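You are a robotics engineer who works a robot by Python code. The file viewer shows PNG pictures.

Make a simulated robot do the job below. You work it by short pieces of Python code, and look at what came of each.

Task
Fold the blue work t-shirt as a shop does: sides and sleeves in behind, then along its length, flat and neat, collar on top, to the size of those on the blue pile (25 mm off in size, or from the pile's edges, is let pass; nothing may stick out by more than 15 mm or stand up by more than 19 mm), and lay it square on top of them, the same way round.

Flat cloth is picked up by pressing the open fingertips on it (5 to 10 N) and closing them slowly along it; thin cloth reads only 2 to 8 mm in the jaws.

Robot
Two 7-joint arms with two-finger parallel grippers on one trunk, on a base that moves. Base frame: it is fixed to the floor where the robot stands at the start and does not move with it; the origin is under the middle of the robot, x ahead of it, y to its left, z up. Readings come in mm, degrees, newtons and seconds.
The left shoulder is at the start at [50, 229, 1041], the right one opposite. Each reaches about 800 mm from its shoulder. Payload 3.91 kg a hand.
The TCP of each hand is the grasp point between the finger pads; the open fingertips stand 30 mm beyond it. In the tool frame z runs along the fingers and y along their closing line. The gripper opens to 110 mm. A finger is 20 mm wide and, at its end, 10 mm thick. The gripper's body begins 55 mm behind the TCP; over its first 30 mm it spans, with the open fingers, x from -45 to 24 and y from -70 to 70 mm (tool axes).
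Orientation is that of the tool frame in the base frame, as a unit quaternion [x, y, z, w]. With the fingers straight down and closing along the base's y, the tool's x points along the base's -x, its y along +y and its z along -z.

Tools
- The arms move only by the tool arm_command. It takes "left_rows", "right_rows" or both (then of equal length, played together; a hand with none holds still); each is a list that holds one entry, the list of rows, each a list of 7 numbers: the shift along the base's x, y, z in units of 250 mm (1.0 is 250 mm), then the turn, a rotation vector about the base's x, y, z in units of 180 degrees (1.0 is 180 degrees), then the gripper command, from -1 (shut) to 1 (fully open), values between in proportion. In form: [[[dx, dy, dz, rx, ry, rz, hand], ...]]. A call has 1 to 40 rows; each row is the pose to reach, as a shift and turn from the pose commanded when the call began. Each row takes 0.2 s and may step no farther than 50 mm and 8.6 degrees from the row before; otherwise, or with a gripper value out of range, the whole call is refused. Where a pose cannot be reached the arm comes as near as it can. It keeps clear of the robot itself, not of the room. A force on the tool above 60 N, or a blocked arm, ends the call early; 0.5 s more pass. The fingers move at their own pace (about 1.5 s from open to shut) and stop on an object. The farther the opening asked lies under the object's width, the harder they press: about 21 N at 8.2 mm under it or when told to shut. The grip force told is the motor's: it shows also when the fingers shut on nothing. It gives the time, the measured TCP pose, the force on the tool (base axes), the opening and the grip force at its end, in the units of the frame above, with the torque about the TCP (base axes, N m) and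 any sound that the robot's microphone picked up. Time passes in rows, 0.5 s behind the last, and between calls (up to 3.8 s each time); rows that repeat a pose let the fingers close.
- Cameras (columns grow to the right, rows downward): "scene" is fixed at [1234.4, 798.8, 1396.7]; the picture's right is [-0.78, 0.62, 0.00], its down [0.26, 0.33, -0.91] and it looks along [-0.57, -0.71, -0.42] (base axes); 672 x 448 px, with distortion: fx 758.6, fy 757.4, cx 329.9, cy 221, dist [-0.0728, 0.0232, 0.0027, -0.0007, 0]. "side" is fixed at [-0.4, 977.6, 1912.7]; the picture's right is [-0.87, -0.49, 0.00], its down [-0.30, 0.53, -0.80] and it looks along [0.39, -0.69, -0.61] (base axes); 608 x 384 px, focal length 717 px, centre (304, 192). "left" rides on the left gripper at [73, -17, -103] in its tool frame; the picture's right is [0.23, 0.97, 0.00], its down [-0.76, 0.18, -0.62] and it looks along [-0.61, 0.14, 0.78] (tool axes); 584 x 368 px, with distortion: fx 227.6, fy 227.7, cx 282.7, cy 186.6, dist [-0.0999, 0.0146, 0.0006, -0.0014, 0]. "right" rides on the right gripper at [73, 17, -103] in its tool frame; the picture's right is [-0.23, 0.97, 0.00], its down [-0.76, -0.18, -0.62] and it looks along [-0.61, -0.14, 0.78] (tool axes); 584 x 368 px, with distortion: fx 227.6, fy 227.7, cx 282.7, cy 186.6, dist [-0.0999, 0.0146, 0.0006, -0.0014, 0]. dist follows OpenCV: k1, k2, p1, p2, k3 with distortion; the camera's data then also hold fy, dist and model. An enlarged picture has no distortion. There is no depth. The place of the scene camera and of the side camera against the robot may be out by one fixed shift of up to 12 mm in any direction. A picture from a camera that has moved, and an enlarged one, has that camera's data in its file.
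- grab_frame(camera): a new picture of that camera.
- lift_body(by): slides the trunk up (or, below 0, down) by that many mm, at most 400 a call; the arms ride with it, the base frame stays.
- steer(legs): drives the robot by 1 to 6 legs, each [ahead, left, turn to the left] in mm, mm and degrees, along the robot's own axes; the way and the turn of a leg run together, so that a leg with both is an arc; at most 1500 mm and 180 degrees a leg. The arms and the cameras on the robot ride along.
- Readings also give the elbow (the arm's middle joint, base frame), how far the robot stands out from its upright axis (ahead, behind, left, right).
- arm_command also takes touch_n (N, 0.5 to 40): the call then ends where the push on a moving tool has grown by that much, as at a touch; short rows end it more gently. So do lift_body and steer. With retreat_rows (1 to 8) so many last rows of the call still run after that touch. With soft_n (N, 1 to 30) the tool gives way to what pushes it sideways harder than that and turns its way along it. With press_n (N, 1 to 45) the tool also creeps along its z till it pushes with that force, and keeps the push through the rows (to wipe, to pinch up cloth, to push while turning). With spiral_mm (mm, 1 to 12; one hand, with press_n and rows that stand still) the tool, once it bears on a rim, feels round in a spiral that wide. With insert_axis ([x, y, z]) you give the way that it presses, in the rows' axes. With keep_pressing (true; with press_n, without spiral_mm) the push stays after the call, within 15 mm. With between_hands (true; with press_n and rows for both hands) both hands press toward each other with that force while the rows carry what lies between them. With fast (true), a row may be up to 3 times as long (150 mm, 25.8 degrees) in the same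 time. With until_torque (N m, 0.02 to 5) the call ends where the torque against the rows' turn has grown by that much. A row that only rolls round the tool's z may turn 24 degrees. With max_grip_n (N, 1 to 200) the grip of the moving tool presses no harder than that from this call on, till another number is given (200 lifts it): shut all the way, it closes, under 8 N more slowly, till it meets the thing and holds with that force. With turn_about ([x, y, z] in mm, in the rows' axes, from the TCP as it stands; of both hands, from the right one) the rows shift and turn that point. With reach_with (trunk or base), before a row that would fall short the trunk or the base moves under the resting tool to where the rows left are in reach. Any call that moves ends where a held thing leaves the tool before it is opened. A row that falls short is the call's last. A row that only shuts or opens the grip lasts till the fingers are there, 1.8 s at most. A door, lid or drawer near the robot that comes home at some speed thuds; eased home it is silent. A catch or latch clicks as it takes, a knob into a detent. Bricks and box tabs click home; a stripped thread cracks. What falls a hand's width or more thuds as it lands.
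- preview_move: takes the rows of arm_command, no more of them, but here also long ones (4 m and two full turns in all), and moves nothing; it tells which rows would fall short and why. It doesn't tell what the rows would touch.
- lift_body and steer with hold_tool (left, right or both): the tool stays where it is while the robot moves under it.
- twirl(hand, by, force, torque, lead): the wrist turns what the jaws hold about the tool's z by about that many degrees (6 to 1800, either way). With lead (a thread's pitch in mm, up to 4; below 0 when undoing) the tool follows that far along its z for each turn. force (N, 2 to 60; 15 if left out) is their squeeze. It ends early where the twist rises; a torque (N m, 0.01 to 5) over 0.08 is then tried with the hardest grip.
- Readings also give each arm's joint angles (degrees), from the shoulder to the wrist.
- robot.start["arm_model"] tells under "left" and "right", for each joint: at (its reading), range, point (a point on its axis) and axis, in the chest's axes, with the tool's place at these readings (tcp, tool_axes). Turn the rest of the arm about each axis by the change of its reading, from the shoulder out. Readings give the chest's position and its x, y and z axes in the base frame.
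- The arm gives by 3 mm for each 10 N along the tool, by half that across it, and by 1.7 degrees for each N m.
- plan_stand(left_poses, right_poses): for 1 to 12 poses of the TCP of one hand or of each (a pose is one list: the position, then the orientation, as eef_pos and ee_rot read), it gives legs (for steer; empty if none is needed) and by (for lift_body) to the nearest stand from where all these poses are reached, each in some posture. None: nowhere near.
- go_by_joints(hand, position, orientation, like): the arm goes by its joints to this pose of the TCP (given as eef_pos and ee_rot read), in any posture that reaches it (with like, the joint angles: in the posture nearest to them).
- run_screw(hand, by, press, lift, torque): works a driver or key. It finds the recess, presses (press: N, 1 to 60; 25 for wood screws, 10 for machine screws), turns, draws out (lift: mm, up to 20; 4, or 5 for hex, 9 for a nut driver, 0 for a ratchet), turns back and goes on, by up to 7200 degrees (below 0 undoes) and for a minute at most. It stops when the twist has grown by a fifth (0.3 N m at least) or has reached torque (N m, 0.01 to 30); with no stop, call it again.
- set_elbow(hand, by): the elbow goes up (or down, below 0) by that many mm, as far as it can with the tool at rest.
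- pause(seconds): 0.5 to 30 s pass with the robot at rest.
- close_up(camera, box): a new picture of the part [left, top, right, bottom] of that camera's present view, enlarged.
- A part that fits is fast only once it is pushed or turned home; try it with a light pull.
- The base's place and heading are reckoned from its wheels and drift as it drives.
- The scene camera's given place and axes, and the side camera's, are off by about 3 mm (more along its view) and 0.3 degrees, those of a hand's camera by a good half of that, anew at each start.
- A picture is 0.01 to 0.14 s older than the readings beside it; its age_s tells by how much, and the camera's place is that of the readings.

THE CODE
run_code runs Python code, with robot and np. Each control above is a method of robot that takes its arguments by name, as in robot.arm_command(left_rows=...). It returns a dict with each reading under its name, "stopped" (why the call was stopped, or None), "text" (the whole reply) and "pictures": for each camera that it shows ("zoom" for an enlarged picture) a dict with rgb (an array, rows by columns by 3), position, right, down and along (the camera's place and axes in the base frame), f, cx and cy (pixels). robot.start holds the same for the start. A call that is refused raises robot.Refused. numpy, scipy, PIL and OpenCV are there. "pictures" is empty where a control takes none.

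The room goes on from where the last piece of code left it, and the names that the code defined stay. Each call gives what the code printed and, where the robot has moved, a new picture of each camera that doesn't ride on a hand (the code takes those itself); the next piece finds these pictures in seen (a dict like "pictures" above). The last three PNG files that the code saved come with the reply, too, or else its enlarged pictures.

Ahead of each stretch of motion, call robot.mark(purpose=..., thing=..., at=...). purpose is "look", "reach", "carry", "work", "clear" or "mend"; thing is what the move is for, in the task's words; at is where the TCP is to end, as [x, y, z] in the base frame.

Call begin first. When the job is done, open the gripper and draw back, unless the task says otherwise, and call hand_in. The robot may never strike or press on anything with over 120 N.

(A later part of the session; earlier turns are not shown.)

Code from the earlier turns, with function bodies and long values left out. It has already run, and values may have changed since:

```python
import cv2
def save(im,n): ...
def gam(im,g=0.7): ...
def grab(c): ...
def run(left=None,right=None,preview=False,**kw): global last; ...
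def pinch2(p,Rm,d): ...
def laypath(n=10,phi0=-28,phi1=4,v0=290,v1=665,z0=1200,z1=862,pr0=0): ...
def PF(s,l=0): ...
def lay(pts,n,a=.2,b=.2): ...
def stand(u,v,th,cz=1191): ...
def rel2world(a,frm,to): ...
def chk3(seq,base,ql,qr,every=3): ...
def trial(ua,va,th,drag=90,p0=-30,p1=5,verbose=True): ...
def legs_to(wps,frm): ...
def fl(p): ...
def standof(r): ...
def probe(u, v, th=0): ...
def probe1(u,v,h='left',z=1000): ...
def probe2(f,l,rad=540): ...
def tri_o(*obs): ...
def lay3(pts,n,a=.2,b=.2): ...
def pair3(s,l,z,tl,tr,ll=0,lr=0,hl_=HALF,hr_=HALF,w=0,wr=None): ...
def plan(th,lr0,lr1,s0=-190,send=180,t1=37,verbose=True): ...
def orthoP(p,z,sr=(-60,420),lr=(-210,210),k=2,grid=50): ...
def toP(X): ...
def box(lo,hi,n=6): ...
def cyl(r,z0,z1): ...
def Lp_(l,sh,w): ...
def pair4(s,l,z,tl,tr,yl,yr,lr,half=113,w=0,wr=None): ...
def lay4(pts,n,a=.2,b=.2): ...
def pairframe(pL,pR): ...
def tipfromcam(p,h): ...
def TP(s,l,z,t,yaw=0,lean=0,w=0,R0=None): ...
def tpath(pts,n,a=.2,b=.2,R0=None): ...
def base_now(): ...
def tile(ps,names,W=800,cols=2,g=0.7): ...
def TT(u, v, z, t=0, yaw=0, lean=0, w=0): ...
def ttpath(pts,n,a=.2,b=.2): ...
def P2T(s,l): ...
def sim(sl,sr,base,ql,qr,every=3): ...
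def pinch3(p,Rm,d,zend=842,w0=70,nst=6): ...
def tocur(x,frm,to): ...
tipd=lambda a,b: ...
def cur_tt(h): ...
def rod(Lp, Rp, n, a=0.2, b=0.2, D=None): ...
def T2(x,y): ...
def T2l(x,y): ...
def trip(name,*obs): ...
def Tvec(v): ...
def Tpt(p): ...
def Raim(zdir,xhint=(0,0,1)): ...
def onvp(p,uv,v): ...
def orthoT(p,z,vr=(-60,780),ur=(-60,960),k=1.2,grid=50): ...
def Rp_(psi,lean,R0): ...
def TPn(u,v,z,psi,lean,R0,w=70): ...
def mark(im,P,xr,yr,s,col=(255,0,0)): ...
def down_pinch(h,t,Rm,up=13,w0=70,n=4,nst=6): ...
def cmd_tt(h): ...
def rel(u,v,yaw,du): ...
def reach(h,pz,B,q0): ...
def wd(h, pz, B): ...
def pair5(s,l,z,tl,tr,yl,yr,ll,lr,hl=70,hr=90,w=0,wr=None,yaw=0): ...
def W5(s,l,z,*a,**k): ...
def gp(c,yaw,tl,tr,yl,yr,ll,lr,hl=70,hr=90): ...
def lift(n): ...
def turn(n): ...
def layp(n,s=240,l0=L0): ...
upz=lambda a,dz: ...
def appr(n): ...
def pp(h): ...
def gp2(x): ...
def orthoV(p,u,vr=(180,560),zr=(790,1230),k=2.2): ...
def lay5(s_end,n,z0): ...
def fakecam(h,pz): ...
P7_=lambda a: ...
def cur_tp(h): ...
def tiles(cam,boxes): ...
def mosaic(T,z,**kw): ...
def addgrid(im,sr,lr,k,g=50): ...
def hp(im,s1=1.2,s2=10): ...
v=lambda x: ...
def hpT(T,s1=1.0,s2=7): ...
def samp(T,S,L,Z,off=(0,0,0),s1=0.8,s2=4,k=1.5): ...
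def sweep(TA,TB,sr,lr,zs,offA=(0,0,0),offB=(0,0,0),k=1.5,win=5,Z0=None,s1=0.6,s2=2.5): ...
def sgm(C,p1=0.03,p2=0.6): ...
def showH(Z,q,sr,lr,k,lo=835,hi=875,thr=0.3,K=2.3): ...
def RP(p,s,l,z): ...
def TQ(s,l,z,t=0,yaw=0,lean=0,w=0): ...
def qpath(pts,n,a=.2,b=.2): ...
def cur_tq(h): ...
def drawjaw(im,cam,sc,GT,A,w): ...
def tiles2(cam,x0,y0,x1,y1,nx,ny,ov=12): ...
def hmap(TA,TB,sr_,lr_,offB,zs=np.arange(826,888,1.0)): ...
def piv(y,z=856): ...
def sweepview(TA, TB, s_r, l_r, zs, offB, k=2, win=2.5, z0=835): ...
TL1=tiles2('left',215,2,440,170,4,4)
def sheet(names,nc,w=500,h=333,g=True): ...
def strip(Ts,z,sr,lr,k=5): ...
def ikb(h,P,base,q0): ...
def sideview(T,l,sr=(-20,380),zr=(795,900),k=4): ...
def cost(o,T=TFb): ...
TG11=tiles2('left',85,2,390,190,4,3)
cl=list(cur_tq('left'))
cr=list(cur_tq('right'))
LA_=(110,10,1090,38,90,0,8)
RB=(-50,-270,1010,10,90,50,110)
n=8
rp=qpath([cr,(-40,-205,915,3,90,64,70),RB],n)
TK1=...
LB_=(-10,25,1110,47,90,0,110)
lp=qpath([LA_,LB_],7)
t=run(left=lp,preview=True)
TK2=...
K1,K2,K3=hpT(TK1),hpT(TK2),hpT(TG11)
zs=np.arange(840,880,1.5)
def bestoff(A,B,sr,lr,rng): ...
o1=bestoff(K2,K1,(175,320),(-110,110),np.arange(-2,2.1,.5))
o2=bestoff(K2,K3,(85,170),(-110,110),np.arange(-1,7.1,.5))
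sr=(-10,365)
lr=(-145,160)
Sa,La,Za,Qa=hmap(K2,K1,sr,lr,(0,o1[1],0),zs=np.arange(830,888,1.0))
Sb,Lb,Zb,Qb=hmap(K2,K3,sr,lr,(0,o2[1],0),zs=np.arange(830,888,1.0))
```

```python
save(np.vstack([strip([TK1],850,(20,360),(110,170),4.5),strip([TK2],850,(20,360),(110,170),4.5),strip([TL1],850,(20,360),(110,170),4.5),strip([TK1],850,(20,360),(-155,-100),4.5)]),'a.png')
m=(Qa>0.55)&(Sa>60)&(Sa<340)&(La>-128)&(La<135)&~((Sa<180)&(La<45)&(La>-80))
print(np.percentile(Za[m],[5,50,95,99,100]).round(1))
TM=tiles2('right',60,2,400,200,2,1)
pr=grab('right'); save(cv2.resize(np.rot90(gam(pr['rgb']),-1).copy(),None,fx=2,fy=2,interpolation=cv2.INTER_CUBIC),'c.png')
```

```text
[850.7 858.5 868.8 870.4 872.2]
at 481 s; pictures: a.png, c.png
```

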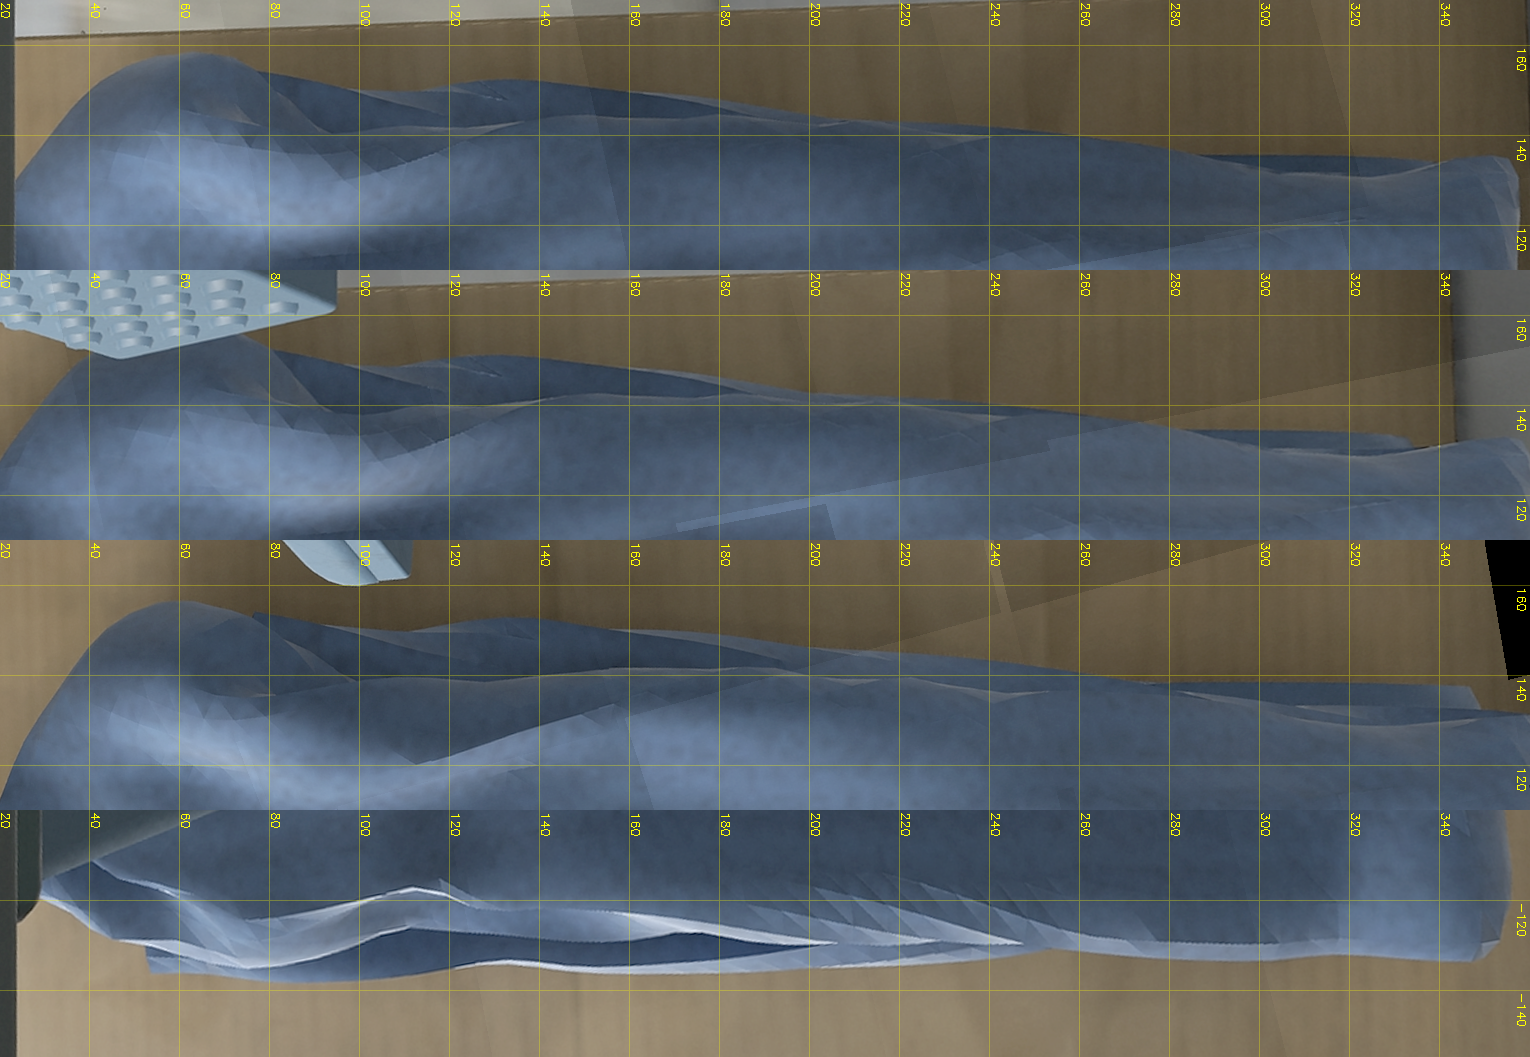

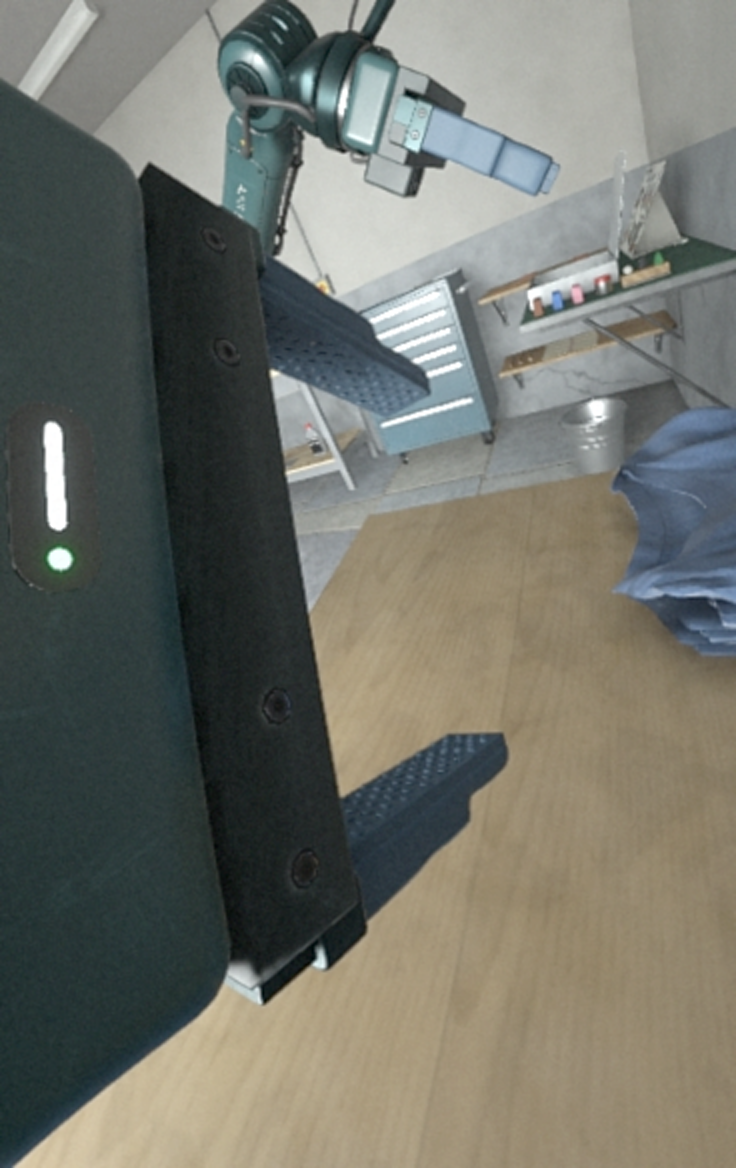

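Request:
hand_in()

```text
Handed in.
```

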